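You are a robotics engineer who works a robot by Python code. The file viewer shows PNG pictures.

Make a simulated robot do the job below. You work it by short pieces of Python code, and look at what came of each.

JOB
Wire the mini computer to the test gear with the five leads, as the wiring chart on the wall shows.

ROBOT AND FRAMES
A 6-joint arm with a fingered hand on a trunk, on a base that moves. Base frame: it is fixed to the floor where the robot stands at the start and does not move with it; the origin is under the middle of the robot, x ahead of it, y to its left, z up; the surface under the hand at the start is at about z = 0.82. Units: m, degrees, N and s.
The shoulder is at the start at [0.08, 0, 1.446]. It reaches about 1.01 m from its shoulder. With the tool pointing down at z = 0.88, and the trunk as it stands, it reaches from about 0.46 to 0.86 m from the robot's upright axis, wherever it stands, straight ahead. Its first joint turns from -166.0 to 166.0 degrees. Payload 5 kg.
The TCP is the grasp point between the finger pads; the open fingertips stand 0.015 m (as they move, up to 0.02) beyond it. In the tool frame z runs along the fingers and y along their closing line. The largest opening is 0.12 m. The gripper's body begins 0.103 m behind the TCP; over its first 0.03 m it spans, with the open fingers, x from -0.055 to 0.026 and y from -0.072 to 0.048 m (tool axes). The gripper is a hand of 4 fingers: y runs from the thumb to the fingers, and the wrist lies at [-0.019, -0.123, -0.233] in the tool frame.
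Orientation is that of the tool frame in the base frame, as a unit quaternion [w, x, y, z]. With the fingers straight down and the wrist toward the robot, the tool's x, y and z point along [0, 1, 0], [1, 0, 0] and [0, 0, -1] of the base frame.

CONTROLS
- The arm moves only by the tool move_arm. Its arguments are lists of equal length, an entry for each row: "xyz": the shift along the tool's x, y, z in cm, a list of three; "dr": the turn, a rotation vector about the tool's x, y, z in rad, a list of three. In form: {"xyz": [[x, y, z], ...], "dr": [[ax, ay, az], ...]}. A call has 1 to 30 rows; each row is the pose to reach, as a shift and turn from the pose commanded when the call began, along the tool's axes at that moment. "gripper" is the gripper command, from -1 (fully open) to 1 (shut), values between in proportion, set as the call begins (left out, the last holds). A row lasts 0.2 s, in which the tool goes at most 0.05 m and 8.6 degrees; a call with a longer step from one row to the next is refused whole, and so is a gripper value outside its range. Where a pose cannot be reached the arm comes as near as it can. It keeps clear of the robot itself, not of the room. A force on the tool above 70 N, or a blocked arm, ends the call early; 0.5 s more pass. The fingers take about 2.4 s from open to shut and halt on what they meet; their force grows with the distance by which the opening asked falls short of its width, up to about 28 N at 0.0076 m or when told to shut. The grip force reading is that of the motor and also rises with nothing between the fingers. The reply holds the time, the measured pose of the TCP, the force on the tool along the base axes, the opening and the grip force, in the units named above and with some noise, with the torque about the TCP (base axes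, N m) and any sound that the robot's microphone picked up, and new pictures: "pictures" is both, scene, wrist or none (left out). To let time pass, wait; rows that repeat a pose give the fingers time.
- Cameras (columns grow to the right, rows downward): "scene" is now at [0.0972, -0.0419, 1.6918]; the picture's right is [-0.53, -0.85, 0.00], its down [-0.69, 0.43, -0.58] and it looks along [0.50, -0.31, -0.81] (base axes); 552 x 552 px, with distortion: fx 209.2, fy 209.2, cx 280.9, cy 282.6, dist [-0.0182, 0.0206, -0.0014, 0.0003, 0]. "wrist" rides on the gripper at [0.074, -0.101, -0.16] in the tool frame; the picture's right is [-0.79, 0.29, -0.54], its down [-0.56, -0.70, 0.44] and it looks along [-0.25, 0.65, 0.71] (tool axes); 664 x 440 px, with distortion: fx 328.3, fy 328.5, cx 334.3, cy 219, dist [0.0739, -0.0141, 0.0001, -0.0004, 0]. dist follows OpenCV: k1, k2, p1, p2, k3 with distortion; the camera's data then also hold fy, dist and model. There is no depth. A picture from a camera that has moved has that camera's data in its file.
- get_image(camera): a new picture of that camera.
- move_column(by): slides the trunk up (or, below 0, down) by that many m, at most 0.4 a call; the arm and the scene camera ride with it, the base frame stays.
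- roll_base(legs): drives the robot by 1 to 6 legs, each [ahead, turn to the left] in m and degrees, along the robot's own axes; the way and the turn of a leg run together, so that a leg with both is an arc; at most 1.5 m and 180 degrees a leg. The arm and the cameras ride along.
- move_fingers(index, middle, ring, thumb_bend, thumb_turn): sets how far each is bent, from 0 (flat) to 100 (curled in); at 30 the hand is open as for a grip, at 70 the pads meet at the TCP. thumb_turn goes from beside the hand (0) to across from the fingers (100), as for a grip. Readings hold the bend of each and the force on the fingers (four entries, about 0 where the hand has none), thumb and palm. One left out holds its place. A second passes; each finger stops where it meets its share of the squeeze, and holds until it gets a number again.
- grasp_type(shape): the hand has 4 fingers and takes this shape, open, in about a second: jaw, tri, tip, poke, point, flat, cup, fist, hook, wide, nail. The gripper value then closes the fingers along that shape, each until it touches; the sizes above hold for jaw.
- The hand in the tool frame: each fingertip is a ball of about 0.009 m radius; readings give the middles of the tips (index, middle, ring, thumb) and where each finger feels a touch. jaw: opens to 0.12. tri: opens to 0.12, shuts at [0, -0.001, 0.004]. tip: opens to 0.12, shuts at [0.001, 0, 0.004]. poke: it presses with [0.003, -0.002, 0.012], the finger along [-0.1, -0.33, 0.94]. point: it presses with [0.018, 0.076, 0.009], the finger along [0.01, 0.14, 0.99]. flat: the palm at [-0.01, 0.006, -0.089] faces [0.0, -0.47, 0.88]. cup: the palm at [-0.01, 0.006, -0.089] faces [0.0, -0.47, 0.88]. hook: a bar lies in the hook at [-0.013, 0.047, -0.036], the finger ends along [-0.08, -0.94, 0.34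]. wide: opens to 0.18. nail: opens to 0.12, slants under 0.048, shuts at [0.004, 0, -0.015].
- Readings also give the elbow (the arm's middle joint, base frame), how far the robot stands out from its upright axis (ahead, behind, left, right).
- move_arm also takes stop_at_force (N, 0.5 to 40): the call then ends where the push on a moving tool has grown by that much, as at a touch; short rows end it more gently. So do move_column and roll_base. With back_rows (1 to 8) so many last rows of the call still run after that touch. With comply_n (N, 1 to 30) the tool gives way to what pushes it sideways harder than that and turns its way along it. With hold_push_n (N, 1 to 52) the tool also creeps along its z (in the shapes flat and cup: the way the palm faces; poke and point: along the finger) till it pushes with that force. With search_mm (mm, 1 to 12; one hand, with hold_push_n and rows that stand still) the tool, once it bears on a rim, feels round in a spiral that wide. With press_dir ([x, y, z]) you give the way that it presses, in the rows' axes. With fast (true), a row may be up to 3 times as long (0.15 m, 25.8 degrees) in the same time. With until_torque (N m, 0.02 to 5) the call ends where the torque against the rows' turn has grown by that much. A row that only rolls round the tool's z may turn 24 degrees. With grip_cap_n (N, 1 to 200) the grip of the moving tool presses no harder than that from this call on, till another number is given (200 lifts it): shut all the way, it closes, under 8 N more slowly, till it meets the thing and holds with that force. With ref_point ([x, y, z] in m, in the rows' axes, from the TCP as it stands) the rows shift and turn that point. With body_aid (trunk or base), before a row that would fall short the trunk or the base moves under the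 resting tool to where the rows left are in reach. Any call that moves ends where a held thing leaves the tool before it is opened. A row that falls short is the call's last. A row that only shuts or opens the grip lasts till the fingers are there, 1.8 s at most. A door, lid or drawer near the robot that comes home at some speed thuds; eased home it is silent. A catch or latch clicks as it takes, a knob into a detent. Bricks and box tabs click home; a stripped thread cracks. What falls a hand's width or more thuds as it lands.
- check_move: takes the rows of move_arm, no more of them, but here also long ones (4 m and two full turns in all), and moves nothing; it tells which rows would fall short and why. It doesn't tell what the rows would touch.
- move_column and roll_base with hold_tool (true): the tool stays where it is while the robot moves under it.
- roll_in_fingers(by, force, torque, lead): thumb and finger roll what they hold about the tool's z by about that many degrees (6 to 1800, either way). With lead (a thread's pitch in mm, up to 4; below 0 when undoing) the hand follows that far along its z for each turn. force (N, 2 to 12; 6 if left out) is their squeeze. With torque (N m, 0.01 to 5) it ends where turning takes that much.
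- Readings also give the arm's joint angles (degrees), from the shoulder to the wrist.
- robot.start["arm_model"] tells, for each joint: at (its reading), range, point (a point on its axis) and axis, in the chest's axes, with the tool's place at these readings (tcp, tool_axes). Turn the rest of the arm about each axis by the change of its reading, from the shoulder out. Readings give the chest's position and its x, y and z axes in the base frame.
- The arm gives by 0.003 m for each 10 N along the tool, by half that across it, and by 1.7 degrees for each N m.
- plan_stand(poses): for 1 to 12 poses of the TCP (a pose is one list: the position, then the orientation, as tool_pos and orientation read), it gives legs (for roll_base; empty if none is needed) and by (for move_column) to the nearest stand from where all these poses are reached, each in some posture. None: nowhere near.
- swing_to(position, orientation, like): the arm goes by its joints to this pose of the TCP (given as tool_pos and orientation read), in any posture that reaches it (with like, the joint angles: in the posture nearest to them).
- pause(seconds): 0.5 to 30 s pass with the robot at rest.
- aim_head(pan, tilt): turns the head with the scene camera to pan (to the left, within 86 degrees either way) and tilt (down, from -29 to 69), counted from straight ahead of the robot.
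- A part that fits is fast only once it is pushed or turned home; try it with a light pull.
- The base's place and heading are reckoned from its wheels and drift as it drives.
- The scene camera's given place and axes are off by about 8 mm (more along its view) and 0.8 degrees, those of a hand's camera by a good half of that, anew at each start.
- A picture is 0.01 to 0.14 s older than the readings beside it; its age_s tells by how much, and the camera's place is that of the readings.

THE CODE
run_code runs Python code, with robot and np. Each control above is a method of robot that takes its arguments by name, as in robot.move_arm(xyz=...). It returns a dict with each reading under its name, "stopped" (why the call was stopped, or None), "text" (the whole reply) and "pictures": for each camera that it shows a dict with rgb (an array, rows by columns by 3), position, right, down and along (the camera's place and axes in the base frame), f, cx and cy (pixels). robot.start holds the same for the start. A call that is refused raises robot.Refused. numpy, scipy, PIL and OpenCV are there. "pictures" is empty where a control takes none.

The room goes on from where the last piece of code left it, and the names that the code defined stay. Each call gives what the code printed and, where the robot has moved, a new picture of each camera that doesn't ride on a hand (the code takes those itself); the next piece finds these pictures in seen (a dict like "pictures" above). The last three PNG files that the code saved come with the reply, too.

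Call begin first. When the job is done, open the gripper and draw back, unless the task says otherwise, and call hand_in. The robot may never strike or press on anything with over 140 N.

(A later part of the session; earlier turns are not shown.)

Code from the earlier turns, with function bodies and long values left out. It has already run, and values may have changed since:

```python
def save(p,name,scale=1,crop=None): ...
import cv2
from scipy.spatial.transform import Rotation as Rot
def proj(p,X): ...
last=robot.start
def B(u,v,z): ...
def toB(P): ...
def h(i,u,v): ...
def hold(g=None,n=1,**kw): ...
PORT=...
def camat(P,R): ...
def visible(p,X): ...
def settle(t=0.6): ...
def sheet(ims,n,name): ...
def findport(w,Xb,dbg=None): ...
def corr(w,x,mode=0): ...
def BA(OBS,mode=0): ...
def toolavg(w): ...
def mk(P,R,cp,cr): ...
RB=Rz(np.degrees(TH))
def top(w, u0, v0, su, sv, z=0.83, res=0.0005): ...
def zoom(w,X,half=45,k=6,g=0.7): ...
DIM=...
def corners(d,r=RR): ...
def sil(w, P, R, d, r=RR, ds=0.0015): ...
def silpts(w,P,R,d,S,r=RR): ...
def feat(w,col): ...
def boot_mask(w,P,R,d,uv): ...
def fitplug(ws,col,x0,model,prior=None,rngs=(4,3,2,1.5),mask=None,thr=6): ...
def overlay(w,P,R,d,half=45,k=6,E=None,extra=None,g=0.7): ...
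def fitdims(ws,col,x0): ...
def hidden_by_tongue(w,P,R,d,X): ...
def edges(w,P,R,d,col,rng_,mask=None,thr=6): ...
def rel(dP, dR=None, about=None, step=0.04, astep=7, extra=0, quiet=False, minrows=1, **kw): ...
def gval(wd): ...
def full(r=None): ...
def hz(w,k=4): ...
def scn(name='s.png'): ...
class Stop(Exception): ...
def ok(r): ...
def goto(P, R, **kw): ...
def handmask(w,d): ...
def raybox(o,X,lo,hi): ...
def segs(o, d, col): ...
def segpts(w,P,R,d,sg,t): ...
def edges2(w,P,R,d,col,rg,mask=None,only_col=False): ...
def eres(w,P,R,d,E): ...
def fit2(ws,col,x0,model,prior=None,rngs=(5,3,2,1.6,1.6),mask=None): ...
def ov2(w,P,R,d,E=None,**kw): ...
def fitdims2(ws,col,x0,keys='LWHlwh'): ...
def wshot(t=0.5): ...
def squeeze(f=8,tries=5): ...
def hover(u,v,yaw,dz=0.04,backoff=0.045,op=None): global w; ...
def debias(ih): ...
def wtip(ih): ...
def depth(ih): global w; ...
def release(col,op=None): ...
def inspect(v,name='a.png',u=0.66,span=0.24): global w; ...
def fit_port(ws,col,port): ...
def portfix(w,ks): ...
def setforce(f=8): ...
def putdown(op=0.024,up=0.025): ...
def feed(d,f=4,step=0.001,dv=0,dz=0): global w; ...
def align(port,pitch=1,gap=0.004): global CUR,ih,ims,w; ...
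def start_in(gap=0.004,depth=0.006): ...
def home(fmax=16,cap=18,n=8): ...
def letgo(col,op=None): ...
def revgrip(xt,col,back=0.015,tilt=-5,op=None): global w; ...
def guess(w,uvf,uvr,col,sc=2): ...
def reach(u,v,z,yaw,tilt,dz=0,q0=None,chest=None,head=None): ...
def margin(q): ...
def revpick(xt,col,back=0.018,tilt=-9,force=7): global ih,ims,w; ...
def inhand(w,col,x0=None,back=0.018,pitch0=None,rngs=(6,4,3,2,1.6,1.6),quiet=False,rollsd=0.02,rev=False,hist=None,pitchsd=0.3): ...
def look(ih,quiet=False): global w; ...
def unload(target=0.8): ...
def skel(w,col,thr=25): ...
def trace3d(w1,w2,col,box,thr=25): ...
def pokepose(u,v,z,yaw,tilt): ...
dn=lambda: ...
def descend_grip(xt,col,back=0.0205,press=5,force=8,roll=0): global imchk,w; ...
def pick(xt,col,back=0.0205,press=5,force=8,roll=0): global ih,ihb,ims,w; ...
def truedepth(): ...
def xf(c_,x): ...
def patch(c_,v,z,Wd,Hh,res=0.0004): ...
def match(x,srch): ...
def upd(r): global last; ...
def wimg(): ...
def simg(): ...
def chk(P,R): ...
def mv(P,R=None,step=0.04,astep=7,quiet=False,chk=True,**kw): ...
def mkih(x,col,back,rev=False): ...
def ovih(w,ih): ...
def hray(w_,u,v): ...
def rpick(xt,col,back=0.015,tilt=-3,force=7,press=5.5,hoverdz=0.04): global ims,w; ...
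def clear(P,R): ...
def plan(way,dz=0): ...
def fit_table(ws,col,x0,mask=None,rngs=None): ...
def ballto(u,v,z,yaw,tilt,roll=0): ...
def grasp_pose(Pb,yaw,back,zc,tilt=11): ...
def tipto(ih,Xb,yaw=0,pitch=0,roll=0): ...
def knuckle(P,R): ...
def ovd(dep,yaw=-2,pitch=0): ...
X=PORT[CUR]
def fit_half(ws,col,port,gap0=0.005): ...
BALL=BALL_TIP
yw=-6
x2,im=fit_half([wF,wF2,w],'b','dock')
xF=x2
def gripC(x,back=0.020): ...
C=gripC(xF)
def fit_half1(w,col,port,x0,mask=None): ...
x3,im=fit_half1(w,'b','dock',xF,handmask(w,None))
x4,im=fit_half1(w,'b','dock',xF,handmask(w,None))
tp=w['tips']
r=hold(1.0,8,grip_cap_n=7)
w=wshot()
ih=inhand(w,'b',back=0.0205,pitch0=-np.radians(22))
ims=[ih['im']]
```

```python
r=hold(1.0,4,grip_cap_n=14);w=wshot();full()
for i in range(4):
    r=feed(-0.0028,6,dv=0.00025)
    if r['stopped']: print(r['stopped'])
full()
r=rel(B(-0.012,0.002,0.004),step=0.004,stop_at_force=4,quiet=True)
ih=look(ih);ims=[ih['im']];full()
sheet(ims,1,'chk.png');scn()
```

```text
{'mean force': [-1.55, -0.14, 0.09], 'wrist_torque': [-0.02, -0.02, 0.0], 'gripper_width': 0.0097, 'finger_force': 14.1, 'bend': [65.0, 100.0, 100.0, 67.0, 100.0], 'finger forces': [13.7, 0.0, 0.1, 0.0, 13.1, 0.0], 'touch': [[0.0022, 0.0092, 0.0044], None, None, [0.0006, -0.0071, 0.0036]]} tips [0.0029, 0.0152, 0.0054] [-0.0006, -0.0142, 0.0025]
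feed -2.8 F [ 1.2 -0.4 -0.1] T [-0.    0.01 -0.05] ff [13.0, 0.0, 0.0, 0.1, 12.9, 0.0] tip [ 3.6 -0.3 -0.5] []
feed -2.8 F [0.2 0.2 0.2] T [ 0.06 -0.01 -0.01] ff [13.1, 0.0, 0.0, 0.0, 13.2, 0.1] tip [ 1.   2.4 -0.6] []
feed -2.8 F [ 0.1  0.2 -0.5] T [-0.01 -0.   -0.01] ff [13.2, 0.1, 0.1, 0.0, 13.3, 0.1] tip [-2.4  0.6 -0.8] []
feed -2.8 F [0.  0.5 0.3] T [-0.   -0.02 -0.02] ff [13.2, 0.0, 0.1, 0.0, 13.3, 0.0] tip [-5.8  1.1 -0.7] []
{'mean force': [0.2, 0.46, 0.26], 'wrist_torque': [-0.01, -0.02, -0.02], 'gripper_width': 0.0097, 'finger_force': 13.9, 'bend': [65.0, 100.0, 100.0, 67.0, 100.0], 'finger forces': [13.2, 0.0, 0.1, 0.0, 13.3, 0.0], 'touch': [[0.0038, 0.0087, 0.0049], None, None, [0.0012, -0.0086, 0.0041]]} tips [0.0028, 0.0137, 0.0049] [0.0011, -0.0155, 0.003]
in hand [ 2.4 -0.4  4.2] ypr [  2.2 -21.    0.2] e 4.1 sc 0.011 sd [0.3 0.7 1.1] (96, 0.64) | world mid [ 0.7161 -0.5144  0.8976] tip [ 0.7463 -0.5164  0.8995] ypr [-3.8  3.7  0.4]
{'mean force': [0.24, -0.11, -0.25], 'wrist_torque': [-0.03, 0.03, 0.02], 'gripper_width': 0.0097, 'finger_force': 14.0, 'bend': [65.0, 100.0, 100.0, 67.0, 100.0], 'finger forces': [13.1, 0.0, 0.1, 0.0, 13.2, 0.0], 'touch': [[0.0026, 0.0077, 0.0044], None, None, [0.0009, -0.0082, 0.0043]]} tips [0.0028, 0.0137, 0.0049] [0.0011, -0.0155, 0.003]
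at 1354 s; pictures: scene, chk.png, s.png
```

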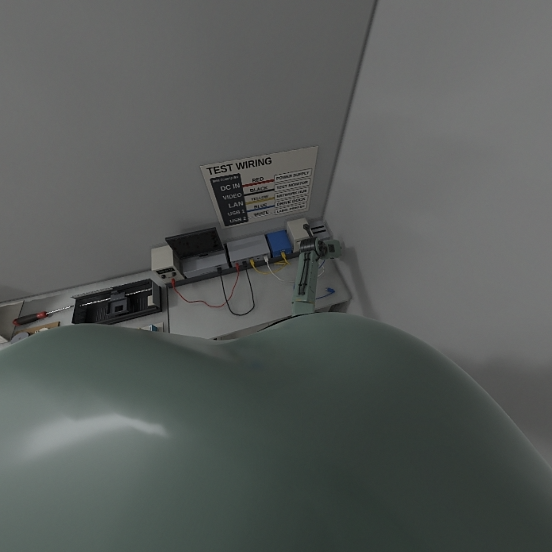

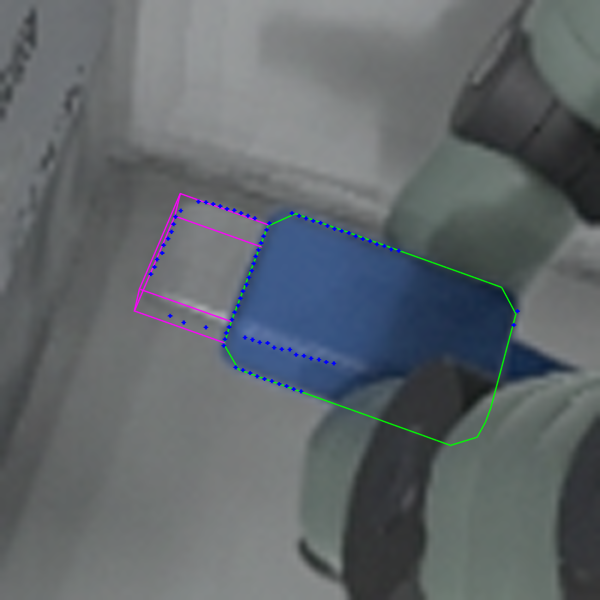

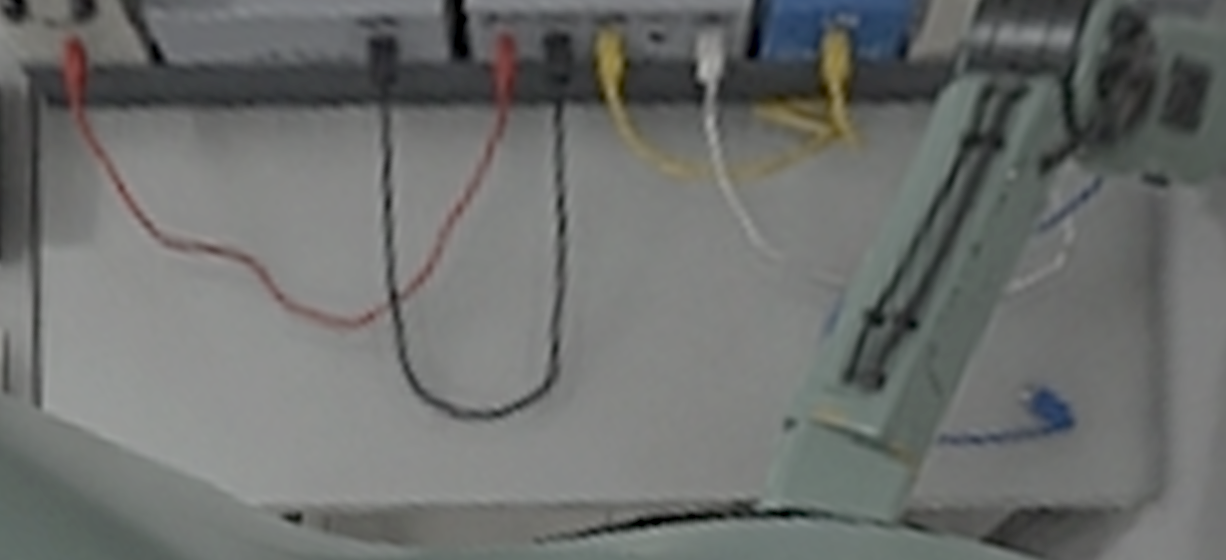

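```python
way=[(0.70,-0.50,0.94,-5,25),(0.69,-0.42,0.955,-3,25),(0.69,-0.32,0.955,0,24),(0.69,-0.22,0.95,0,23),(0.70,-0.199,0.935,0,22),(0.7426,-0.199,0.896,0,22)]
plan(way)
```

```text
(0.7, -0.5, 0.94, -5, 25) [-20.  16.   0.  85. -29. -68.  81.] 0.0 (19, 'wall/0')
(0.69, -0.42, 0.955, -3, 25) [-28.  11.   0.  95. -31. -75.  83.] 0.0 (69, 'box0/3')
(0.69, -0.32, 0.955, 0, 24) [-40.   7.   0. 100. -35. -81.  90.] 0.0 (82, 'box0/0')
(0.69, -0.22, 0.95, 0, 23) [-54.   8.   0.  98. -40. -89. 100.] 0.0 (89, 'box2/3')
(0.7, -0.199, 0.935, 0, 22) [-56.  10.   0.  93. -40. -89. 103.] 0.0 (72, 'box2/3')
(0.7426, -0.199, 0.896, 0, 22) [-55.  16.   0.  79. -40. -82. 108.] 0.0 (17, 'box2/3')
at 1354 s; pictures: none, as the robot has not moved
```

```python
for a in way[:3]:
    r=mv(*ballto(*a),step=0.015,quiet=True,stop_at_force=5);print(r['stopped'],np.round(toB(r['force']),1))
    if r['stopped']: break
w=wshot();save(w,'w.png',2);full();s=scn()
```

```text
None [-1.  -0.5 -0.4]
None [-0.6  0.7 -0.6]
None [ 0.6  0.3 -0.3]
{'mean force': [-0.18, 0.11, 0.39], 'wrist_torque': [0.0, -0.01, 0.0], 'gripper_width': 0.0092, 'finger_force': 13.8, 'bend': [66.0, 100.0, 100.0, 67.0, 100.0], 'finger forces': [13.0, 0.1, 0.0, 0.0, 13.0, 0.0], 'touch': [[0.0028, 0.0081, 0.0053], None, None, [0.0002, -0.0081, 0.0046]]} tips [0.0015, 0.0133, 0.0051] [-0.0001, -0.0149, 0.0037]
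at 1365 s; pictures: scene, w.png, s.png
```

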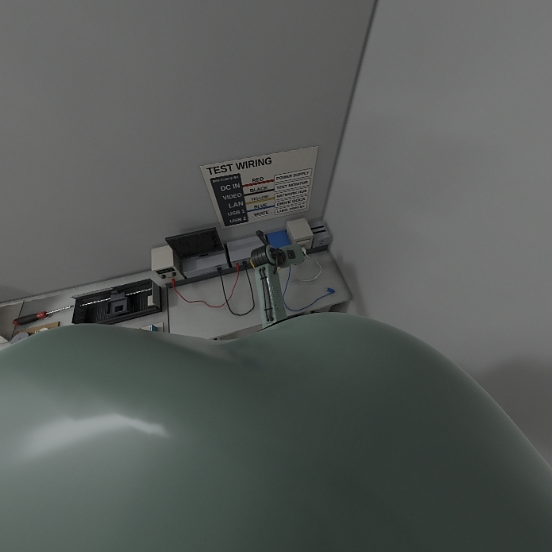

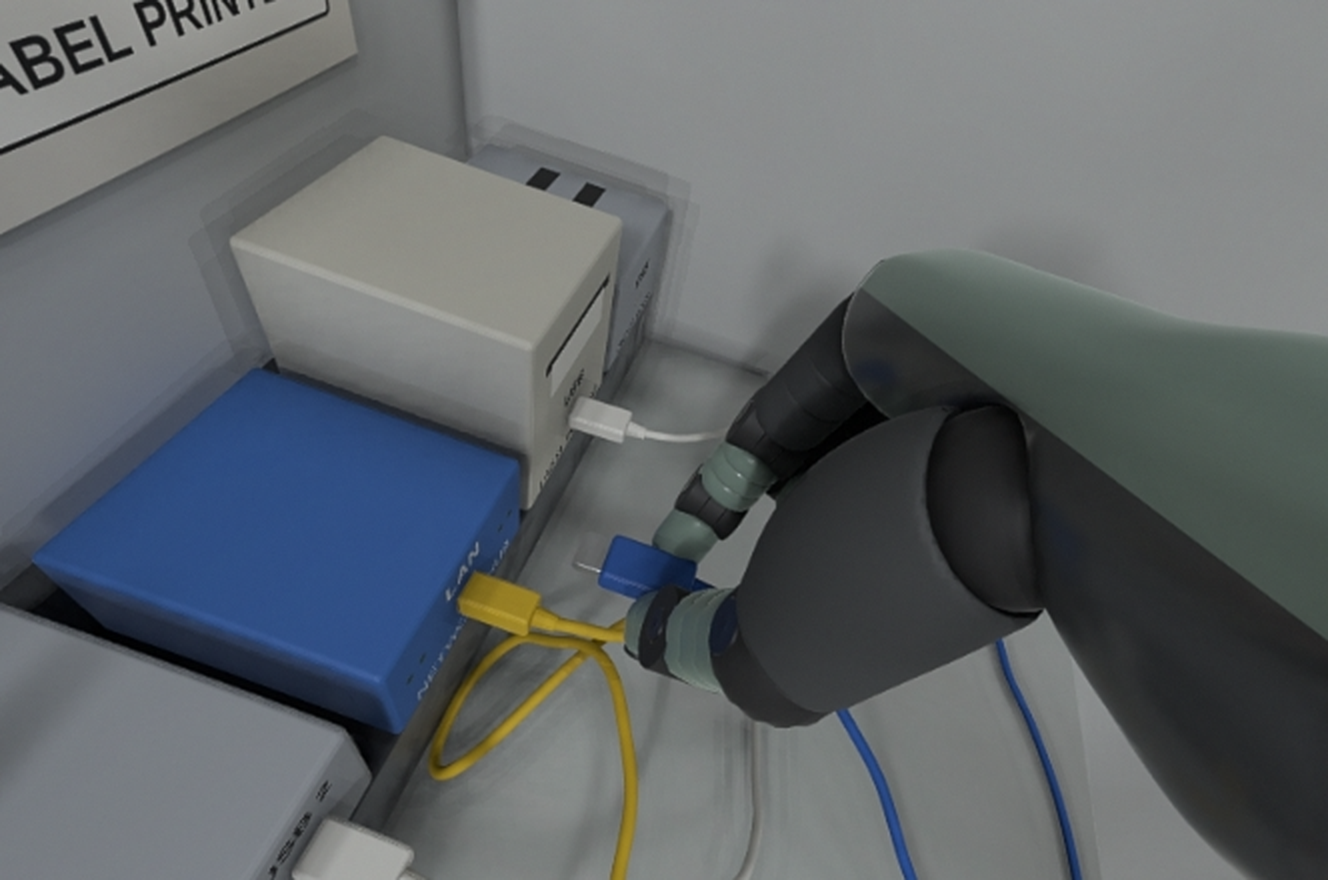

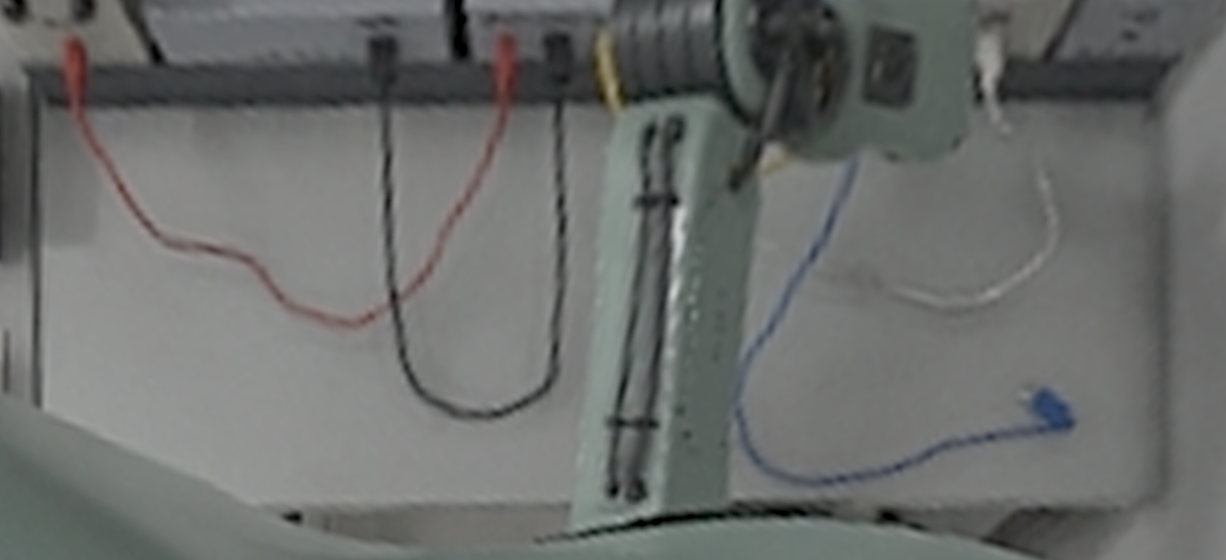

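```python
for a in way[3:5]:
    r=mv(*ballto(*a),step=0.015,quiet=True,stop_at_force=5);print(r['stopped'],np.round(toB(r['force']),1))
    if r['stopped']: break
CUR='usb1';X=PORT[CUR]
ih=look(ih);ims=[ih['im']];print(portfix(w,['usb1']));full()
z_,info=zoom(w,B(*X),half=50,k=6)
uv=proj(w,[B(*(X+[0,dv,dz])) for dv in(-0.00665,0.00665) for dz in (-0.00285,0.00285)])
for p in uv: cv2.circle(z_,(int((p[0]-info[0]+0.5)*6),int((p[1]-info[1]+0.5)*6)),2,(255,0,0),-1)
ims.append(z_)
save(w,'w.png',2);sheet(ims,2,'chk.png')
```

```text
None [-0.3  0.6 -0.7]
None [ 0.8  0.2 -0.5]
in hand [ 1.5 -0.5  4.6] ypr [  1.7 -21.7  -0.1] e 3.0 sc 0.017 sd [0.4 0.8 1.1] (83, 0.84) | world mid [ 0.6999 -0.1987  0.935 ] tip [ 0.7302 -0.198   0.9351] ypr [1.4 0.1 0.1]
{}
{'mean force': [-0.63, 0.32, -0.26], 'wrist_torque': [0.01, 0.02, 0.01], 'gripper_width': 0.0092, 'finger_force': 13.8, 'bend': [66.0, 100.0, 100.0, 67.0, 100.0], 'finger forces': [13.0, 0.0, 0.1, 0.0, 12.9, 0.0], 'touch': [[0.0029, 0.0072, 0.0042], None, None, [0.0005, -0.0083, 0.004]]} tips [0.0015, 0.0133, 0.0051] [0.0012, -0.0153, 0.0041]
at 1372 s; pictures: scene, w.png, chk.png
```

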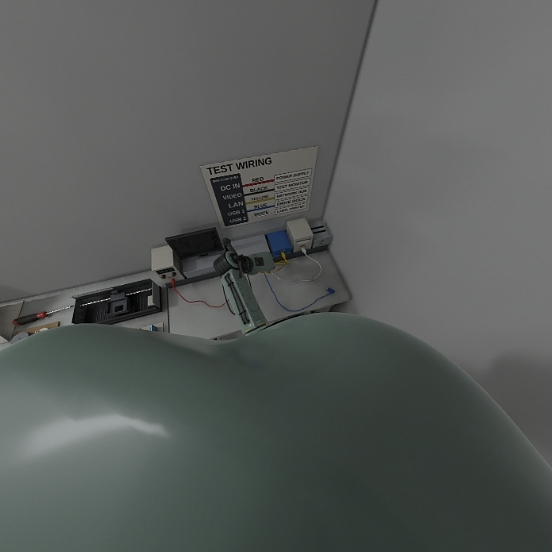

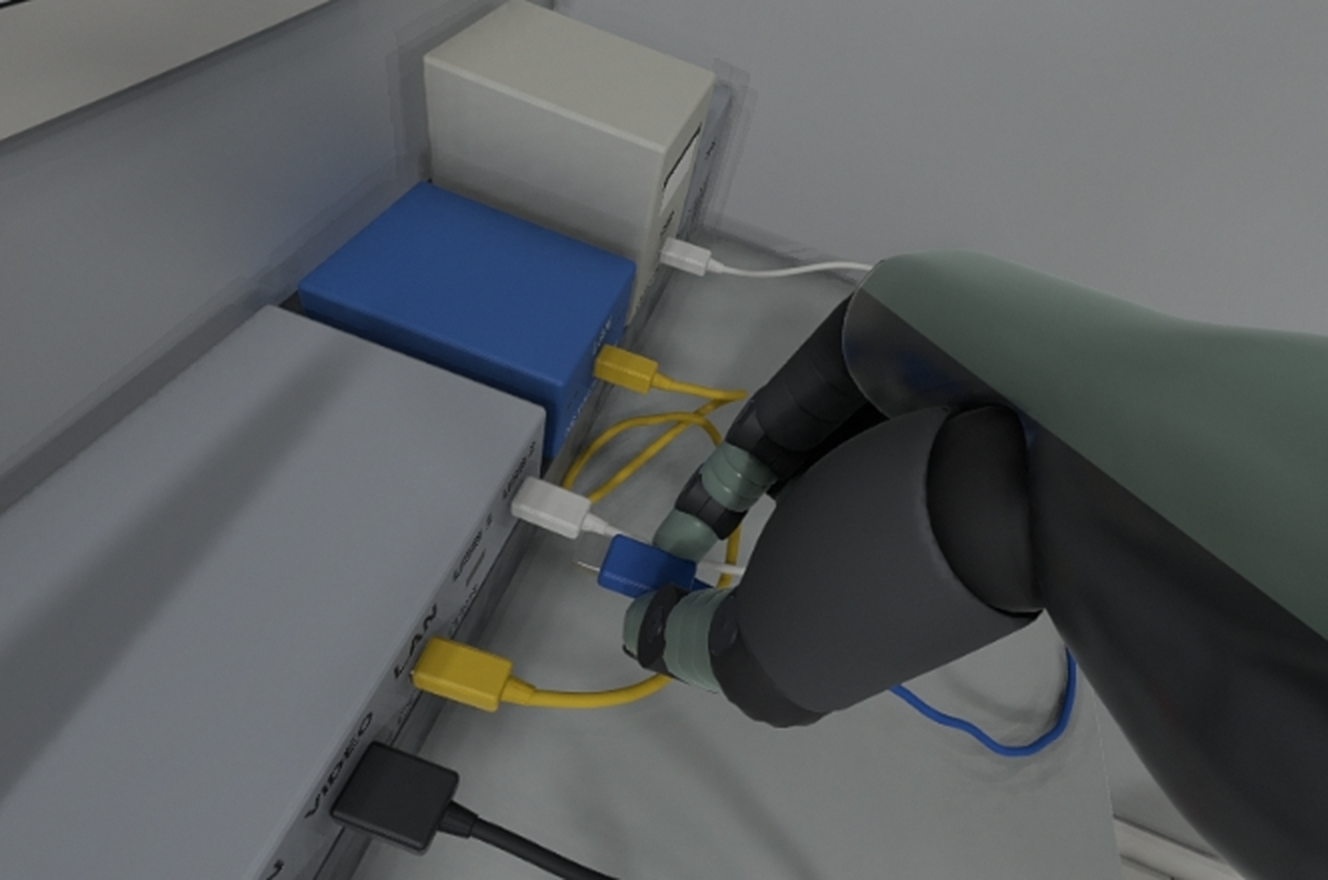

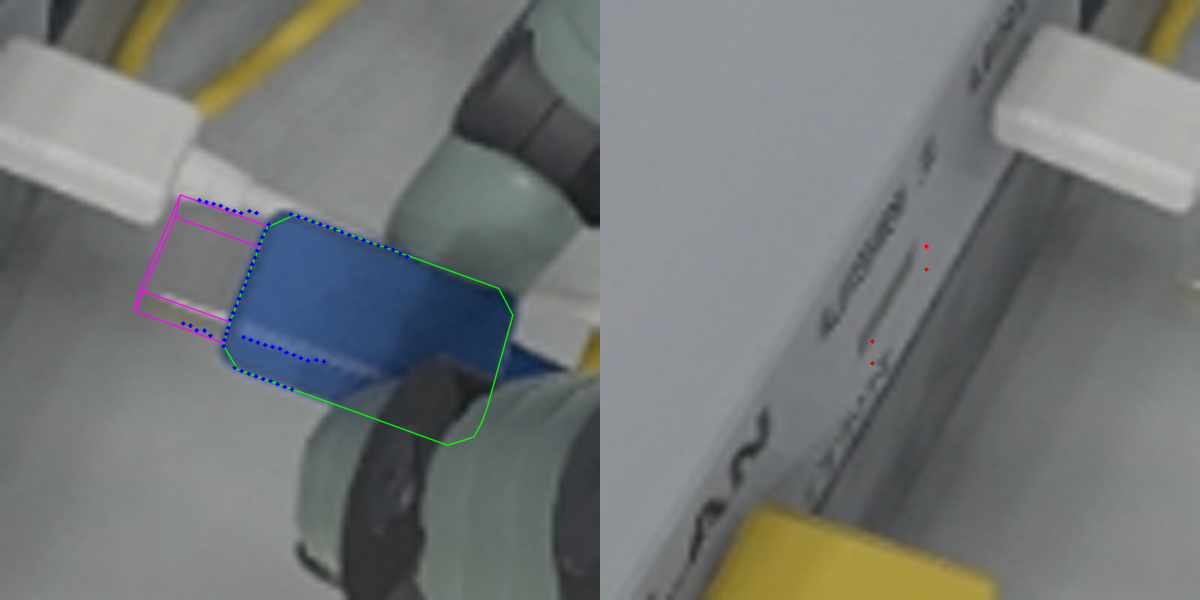

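```python
P,R=tipto(ih,X+[-0.022,0,0.012],0.5,0.5,0)
r=goto(P,R,step=0.006,stop_at_force=3,quiet=True);print(r['stopped']);w=wshot()
P,R=tipto(ih,X+[-0.012,0,0.0],0.5,0.5,0)
r=goto(P,R,step=0.004,stop_at_force=3,quiet=True);print(r['stopped'])
ih=look(ih);ims=[ih['im']];full();print('tip',((wtip(ih)-X)*1000).round(1))
def portov(w,X,half=50,k=6):
    z_,info=zoom(w,B(*X),half=half,k=k)
    uv=proj(w,[B(*(X+[0,dv,dz])) for dv in(-0.00665,0.00665) for dz in (-0.00285,0.00285)])
    for p in uv: cv2.circle(z_,(int((p[0]-info[0]+0.5)*k),int((p[1]-info[1]+0.5)*k)),2,(255,0,0),-1)
    return z_
ims.append(portov(w,X));ims.append(fit_port([w],'w','usb2'));ims.append(fit_port([w],'y','lan'))
sheet(ims,2,'chk.png');save(w,'w.png',2)
```

```text
None
None
in hand [ 1.5 -0.6  4.8] ypr [  2.2 -20.6  -0.1] e 2.4 sc 0.013 sd [0.3 0.7 1.1] (93, 0.58) | world mid [ 0.7206 -0.1979  0.8941] tip [ 0.7509 -0.1974  0.8951] ypr [ 0.9  1.9 -0.2]
{'mean force': [-0.35, -0.42, -0.48], 'wrist_torque': [0.0, -0.01, 0.0], 'gripper_width': 0.0092, 'finger_force': 14.1, 'bend': [66.0, 100.0, 100.0, 67.0, 100.0], 'finger forces': [13.1, 0.0, 0.0, 0.0, 12.9, 0.1], 'touch': [[0.0017, 0.0078, 0.0049], None, None, [0.0004, -0.0077, 0.0037]]} tips [0.0015, 0.0133, 0.0051] [0.0012, -0.0153, 0.0041]
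tip [-11.7   1.5   0.1]
usb2 gap mm -2.3 [ 0.9 -0.2] [-0.5  1.2  0. ] (87, 0.62)
lan gap mm -2.1 [0.8 0.2] [ 2.4 -0.3  1.3] (110, 0.63)
at 1376 s; pictures: scene, chk.png, w.png
```

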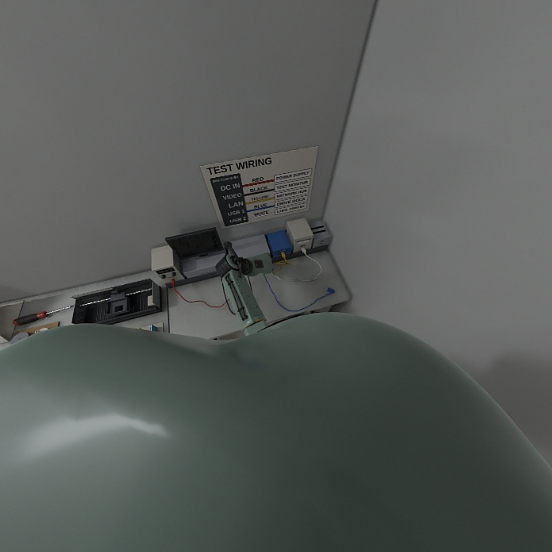

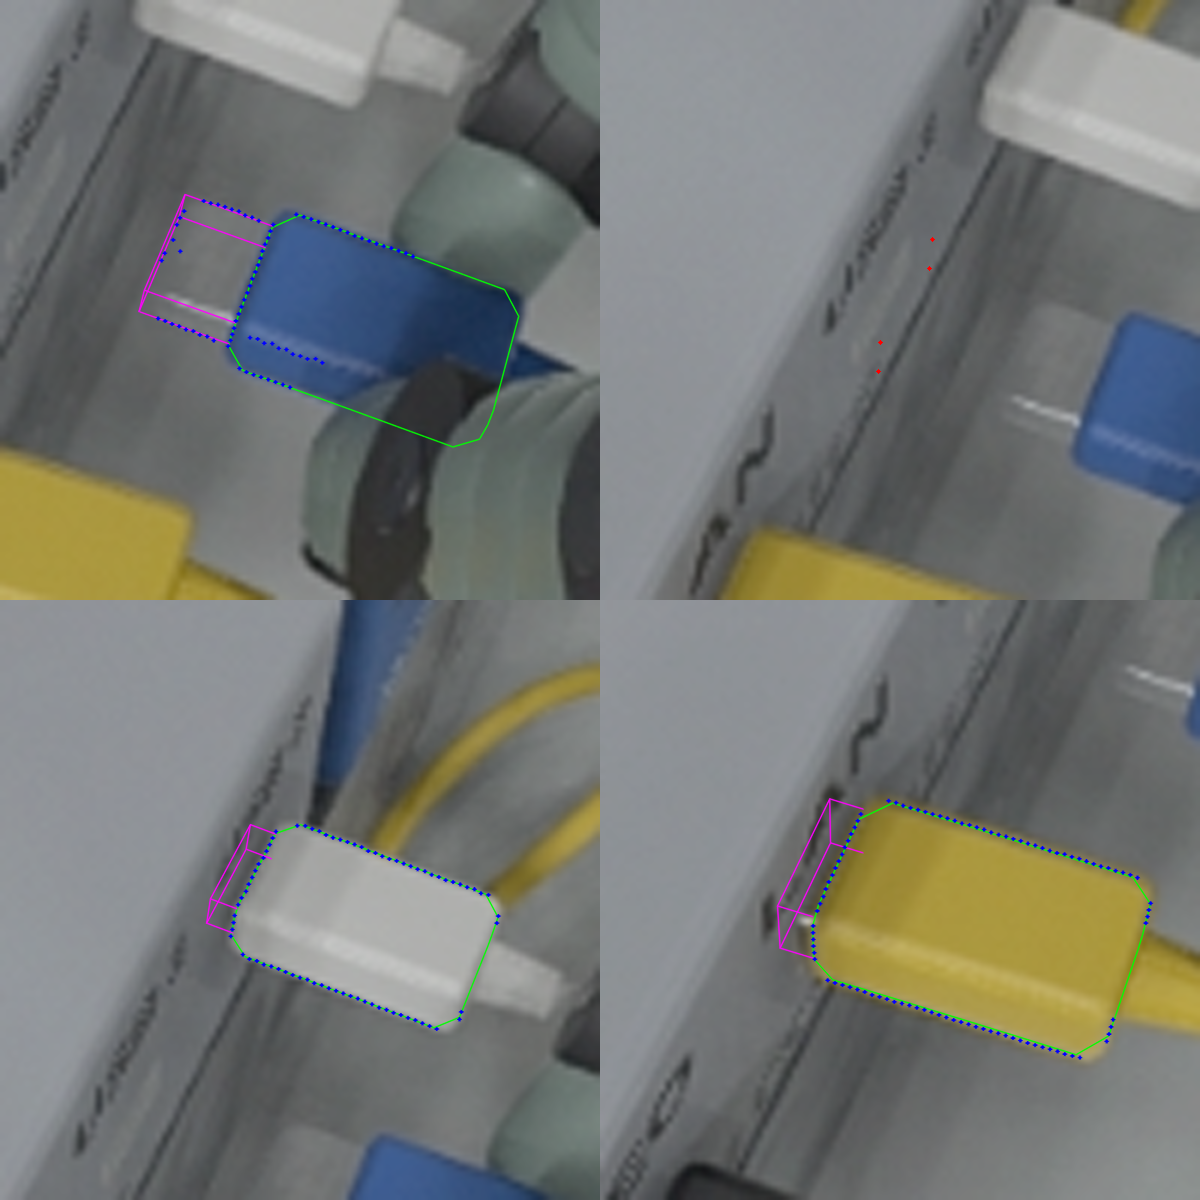

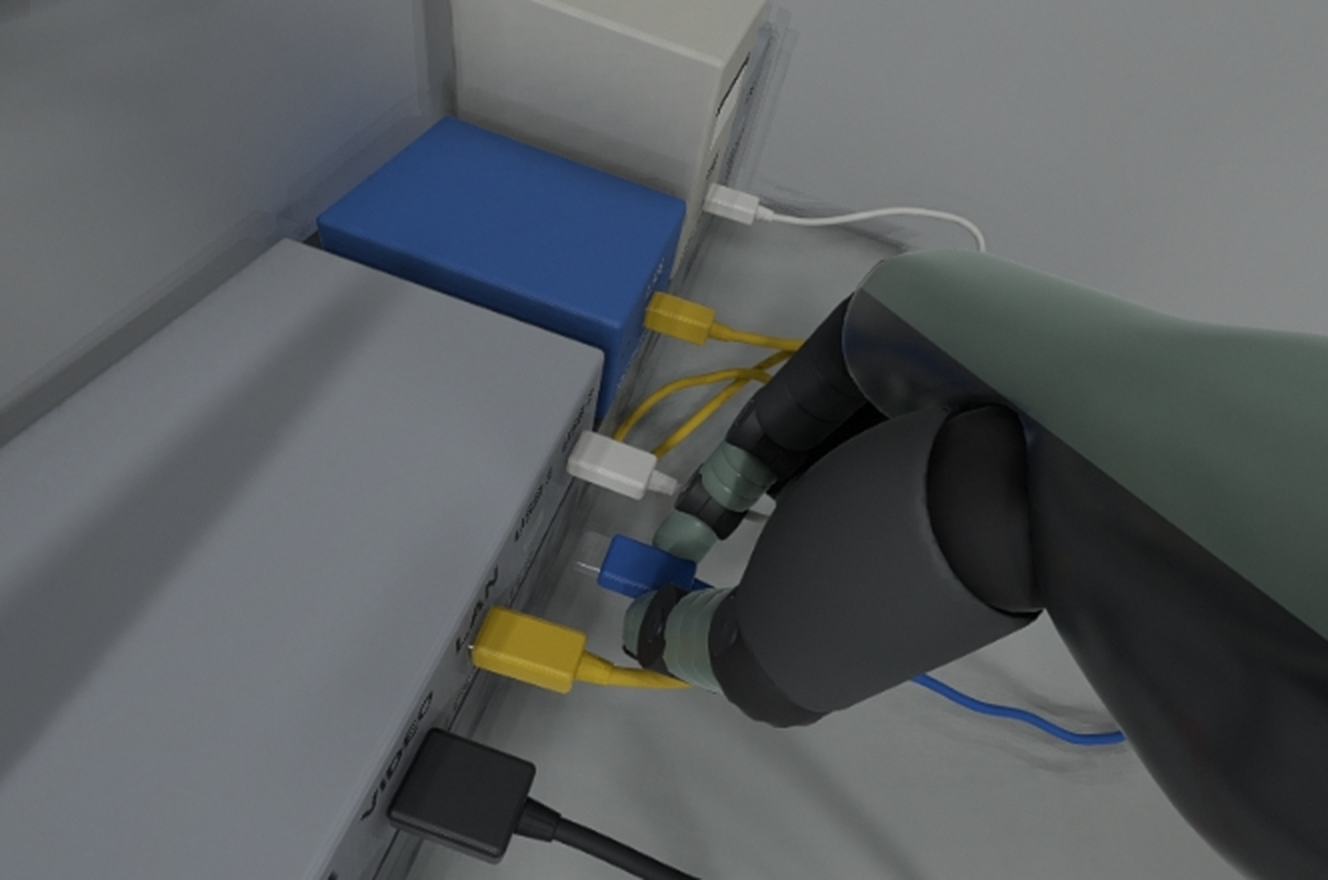

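```python
PORT0=dict(PORT)
PORT['usb1']=X=PORT0['usb1']+np.array([0.0018,0.0008,0])
P,R=tipto(ih,X+[-0.004,0,0.0],0.5,1.0,0)
r=goto(P,R,step=0.003,stop_at_force=3,quiet=True);print(r['stopped'])
ih2=look(ih);full();print('tip',((wtip(ih)-X)*1000).round(1),((wtip(ih2)-X)*1000).round(1))
ims=[ih2['im'],portov(w,X),fit_port([w],'w','usb2'),fit_port([w],'y','lan')]
sheet(ims,2,'chk.png')
```

```text
None
in hand [ 1.6 -0.8  4.5] ypr [  2.1 -20.6  -0.1] e 1.3 sc 0.012 sd [0.3 0.7 1.1] (92, 0.46) | world mid [ 0.7294 -0.199   0.8954] tip [ 0.7597 -0.1989  0.8959] ypr [0.3 0.9 0.1]
{'mean force': [-0.12, 0.03, -0.12], 'wrist_torque': [0.01, -0.01, -0.01], 'gripper_width': 0.0092, 'finger_force': 13.8, 'bend': [66.0, 100.0, 100.0, 67.0, 100.0], 'finger forces': [13.0, 0.1, 0.0, 0.0, 13.1, 0.0], 'touch': [[0.0019, 0.008, 0.0048], None, None, [0.0012, -0.0076, 0.004]]} tips [0.0015, 0.0133, 0.0051] [0.0012, -0.0153, 0.0041]
tip [-4.6 -0.9  0.6] [-4.7 -0.8  0.9]
usb2 gap mm -1.3 [0.9 0.2] [-1.   0.3 -0.3] (88, 0.64)
lan gap mm -1.3 [0.6 0.3] [ 2.4 -0.2  1.8] (109, 0.6)
at 1378 s; pictures: scene, chk.png
```

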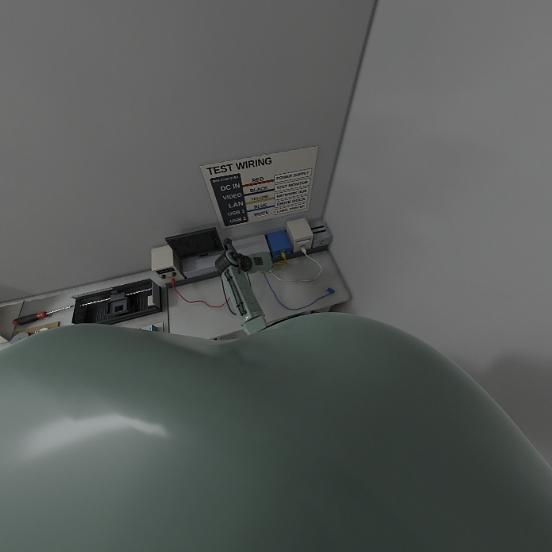

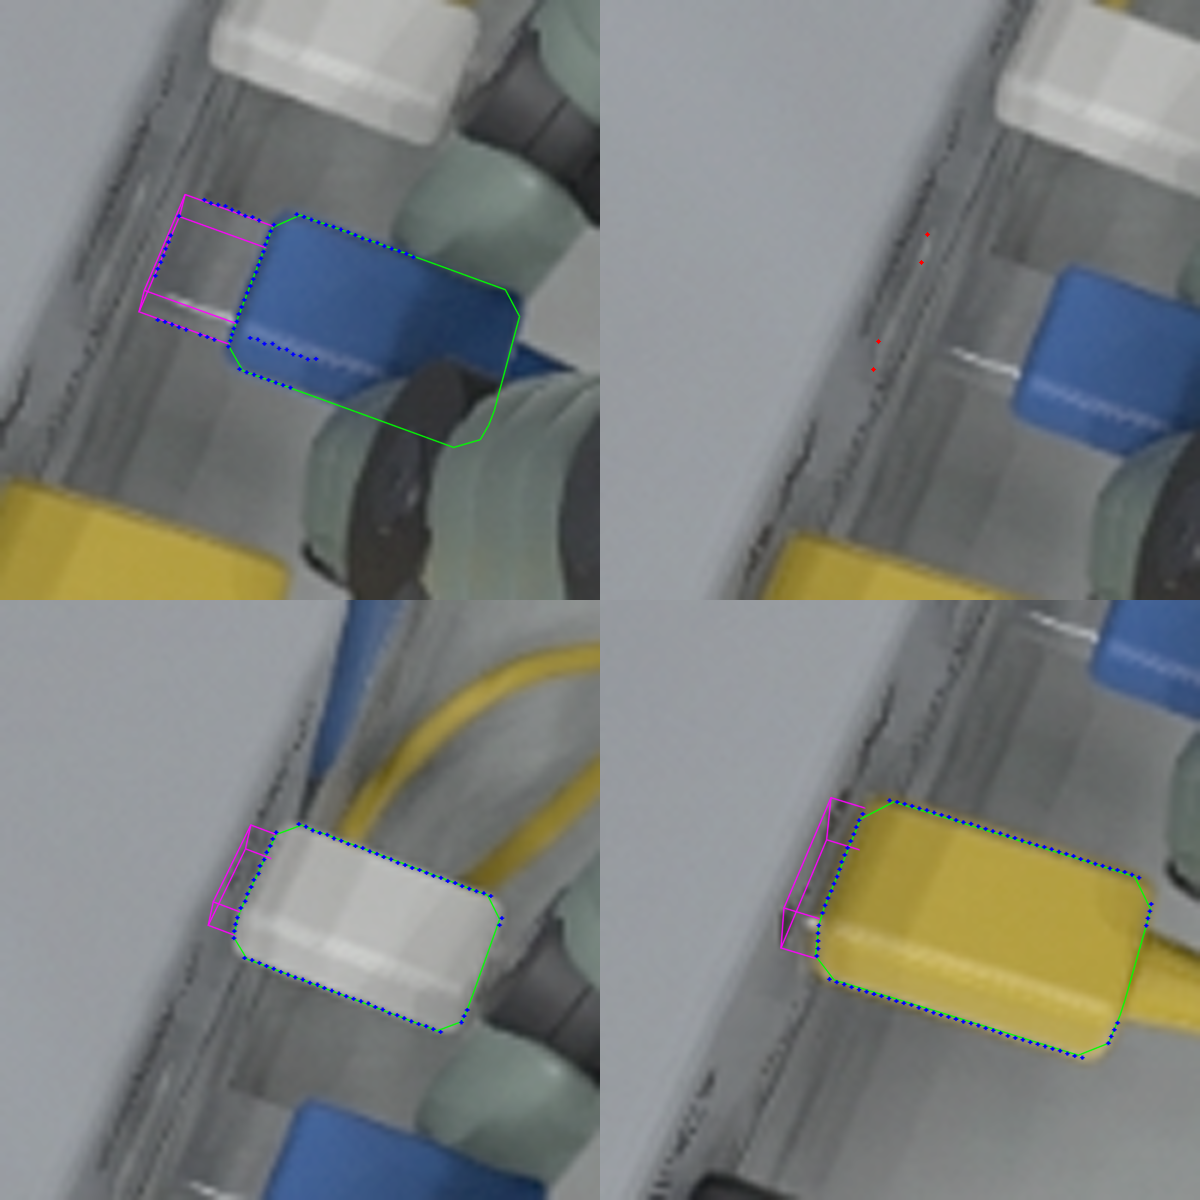

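```python
ih=ih2;ims=[]
r=feed(0.003,3,dv=0.0007,dz=-0.0004);ims.append(hz(w))
for i in range(3):
    if r['stopped'] or r['F'][0]<-3: break
    r=feed(0.002,3);ims.append(hz(w))
sheet(ims,2,'chk.png');full()
```

```text
feed 3.0 F [-0.2 -0.1 -0.4] T [ 0.01 -0.03  0.  ] ff [12.9, 0.0, 0.0, 0.0, 13.1, 0.1] tip [-1.6 -1.   0.2] []
feed 2.0 F [-0.8 -0.8 -0. ] T [ 0.   -0.01  0.02] ff [13.2, 0.0, 0.0, 0.1, 14.0, 0.1] tip [ 0.8  0.  -0.8] []
feed 2.0 F [-1.  -0.6  0.1] T [-0.01 -0.04  0.01] ff [13.2, 0.1, 0.0, 0.0, 14.0, 0.1] tip [ 2.1 -0.7  0.8] []
feed 2.0 F [-3.7 -0.8  0.2] T [-0.    0.03  0.  ] ff [14.2, 0.1, 0.0, 0.0, 14.2, 0.0] tip [ 2.9 -1.3  0.9] []
{'mean force': [-3.72, 0.65, 0.22], 'wrist_torque': [0.01, 0.03, 0.0], 'gripper_width': 0.0092, 'finger_force': 14.3, 'bend': [66.0, 100.0, 100.0, 67.0, 100.0], 'finger forces': [14.2, 0.1, 0.0, 0.0, 14.2, 0.0], 'touch': [[0.0014, 0.0084, 0.0052], None, None, [0.0005, -0.0082, 0.003]]} tips [0.0015, 0.0133, 0.0051] [0.0001, -0.0146, 0.0039]
at 1383 s; pictures: scene, chk.png
```

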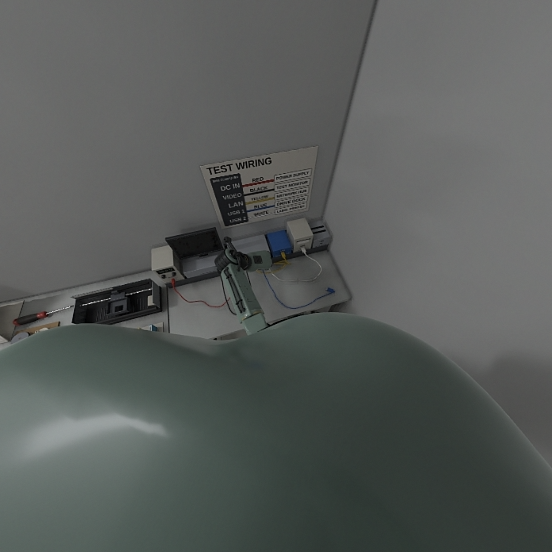

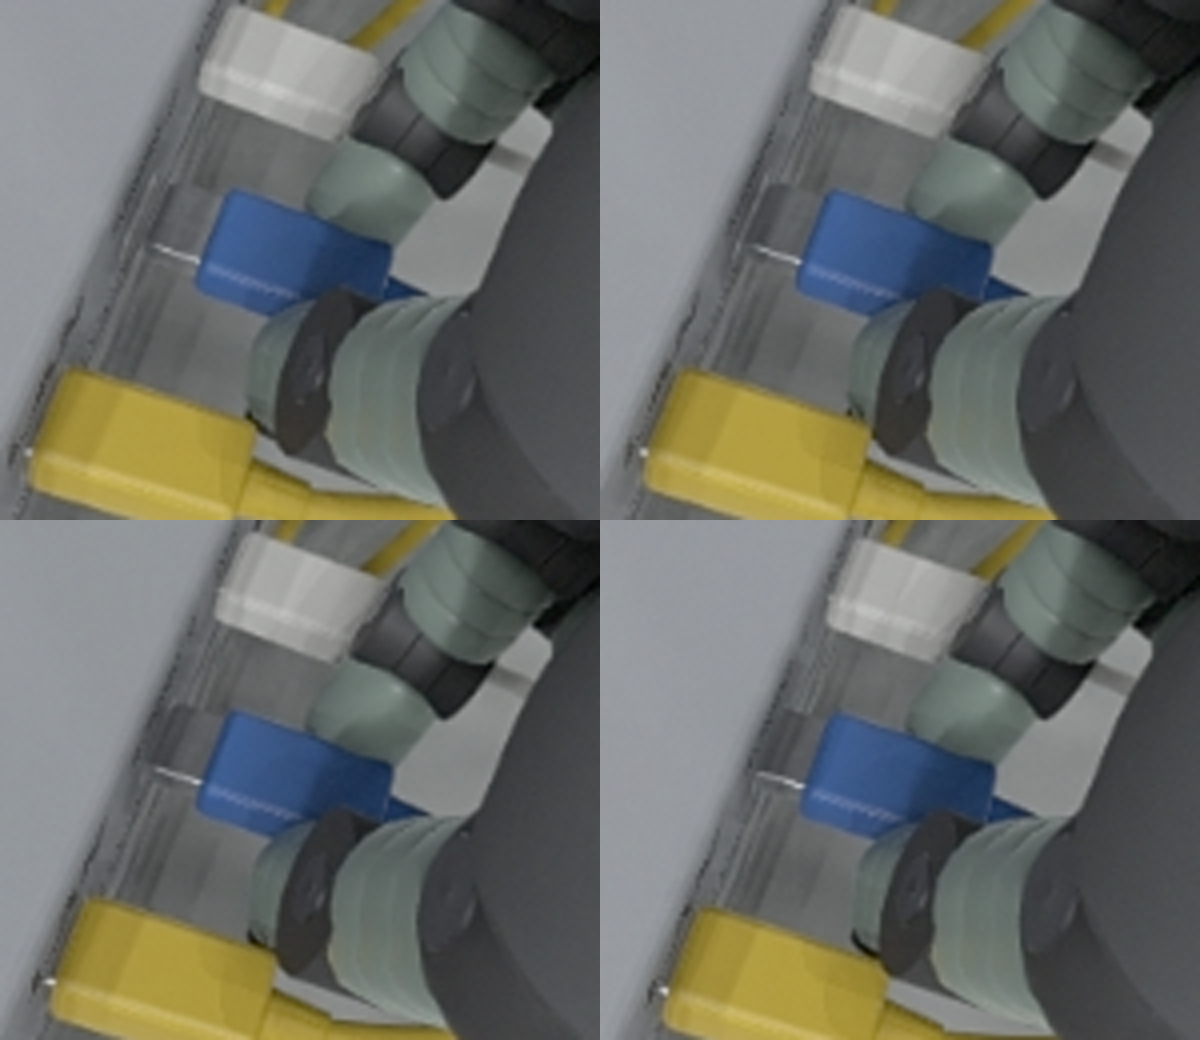

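```python
ims=[]
hold(1.0,2,grip_cap_n=18)
for i in range(3):
    r=feed(0.002,6);ims.append(hz(w))
    if r['snap'] or r['F'][0]<-13: break
sheet(ims,3,'chk.png');full()
```

```text
feed 2.0 F [-5.3 -1.9  1. ] T [ 0.01  0.   -0.01] ff [18.4, 0.0, 0.0, 0.0, 18.0, 0.0] tip [ 4.8 -0.9  0.3] []
feed 2.0 F [-6.6 -1.7  0.5] T [-0.01  0.04 -0.03] ff [19.5, 0.1, 0.0, 0.0, 19.0, 0.0] tip [ 5.6 -1.  -0.1] []
feed 2.0 F [-9.  -1.4  0. ] T [ 0.02  0.02 -0.01] ff [18.2, 0.0, 0.0, 0.0, 18.2, 0.0] tip [ 6.2 -1.  -0.3] []
{'mean force': [-8.92, 2.01, 0.0], 'wrist_torque': [0.03, 0.01, -0.01], 'gripper_width': 0.0107, 'finger_force': 18.1, 'bend': [67.0, 100.0, 100.0, 67.0, 100.0], 'finger forces': [18.2, 0.0, 0.0, 0.0, 18.2, 0.0], 'touch': [[0.0018, 0.0079, 0.0043], None, None, [0.0002, -0.0088, 0.0029]]} tips [0.002, 0.013, 0.0049] [0.0009, -0.0159, 0.0029]
at 1387 s; pictures: scene, chk.png
```

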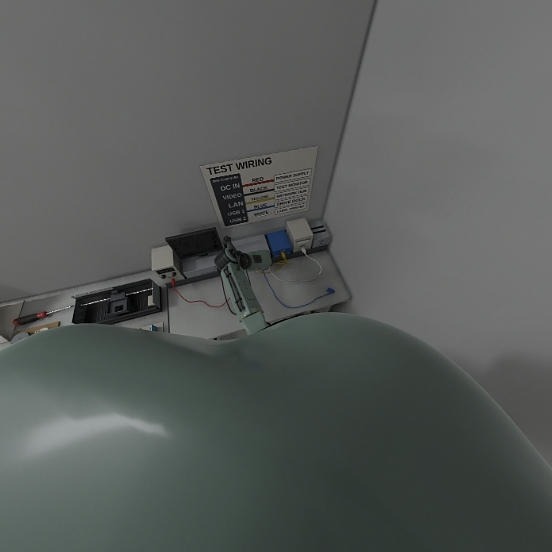

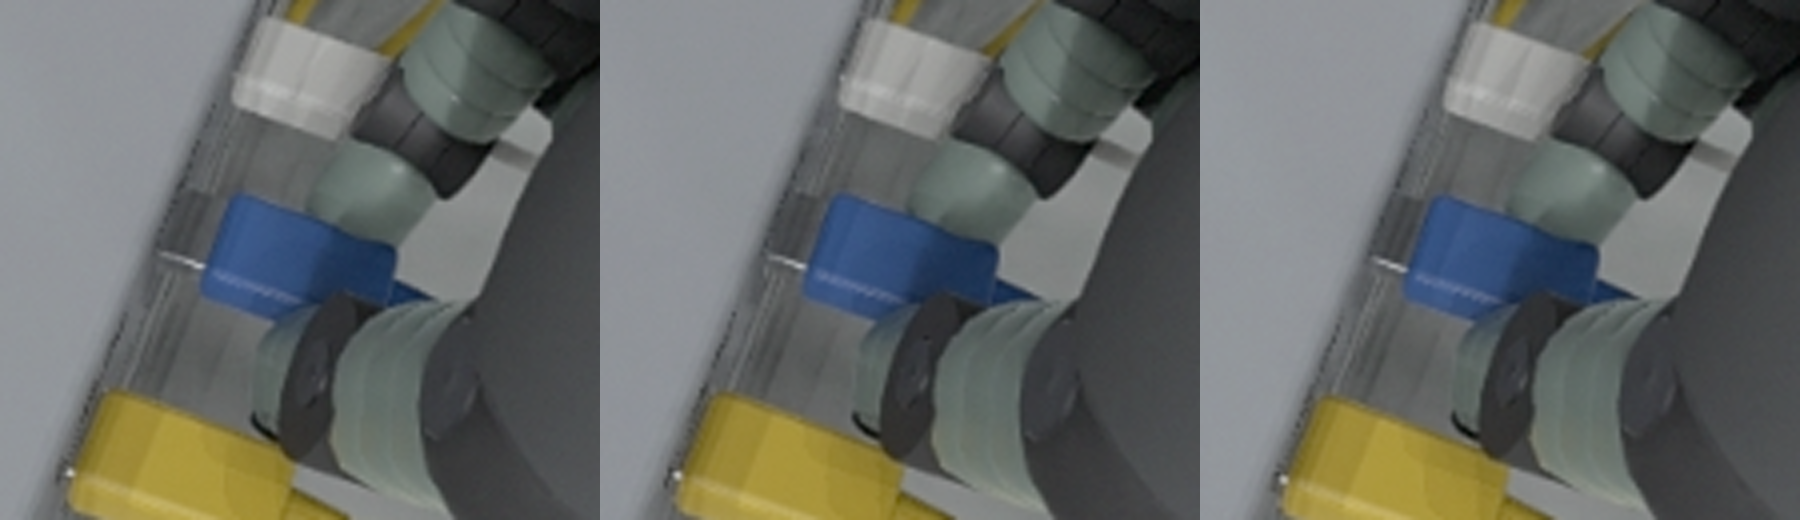

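```python
ims=[]
for i in range(4):
    r=feed(0.002,6,dv=-0.0002 if i<2 else 0);ims.append(hz(w))
    if r['snap'] or r['F'][0]<-16: break
if r['snap'] and r['F'][0]>-11: r=feed(0.0015,6);ims.append(hz(w))
sheet(ims,3,'chk.png');full()
```

```text
feed 2.0 F [-12.5  -0.1   1.3] T [-0.05  0.04  0.01] ff [19.8, 0.0, 0.0, 0.0, 18.4, 0.0] tip [ 8.  -1.8  0. ] []
feed 2.0 F [-10.    0.3   0.3] T [-0.01  0.06  0.01] ff [18.4, 0.0, 0.0, 0.0, 18.7, 0.0] tip [11.3 -0.7 -0.1] ['heard: snap']
feed 1.5 F [-11.8  -0.2   0.7] T [0.01 0.04 0.  ] ff [18.4, 0.0, 0.1, 0.1, 19.3, 0.0] tip [11.5 -0.5 -0.2] []
{'mean force': [-11.06, 4.18, 0.72], 'wrist_torque': [0.02, 0.03, 0.0], 'gripper_width': 0.0113, 'finger_force': 18.8, 'bend': [67.0, 100.0, 100.0, 66.0, 100.0], 'finger forces': [18.4, 0.0, 0.1, 0.1, 19.3, 0.0], 'touch': [[0.0024, 0.0077, 0.0043], None, None, [0.0002, -0.0087, 0.0031]]} tips [0.0019, 0.0132, 0.004] [-0.0006, -0.0146, 0.0024]
at 1391 s; pictures: scene, chk.png
```

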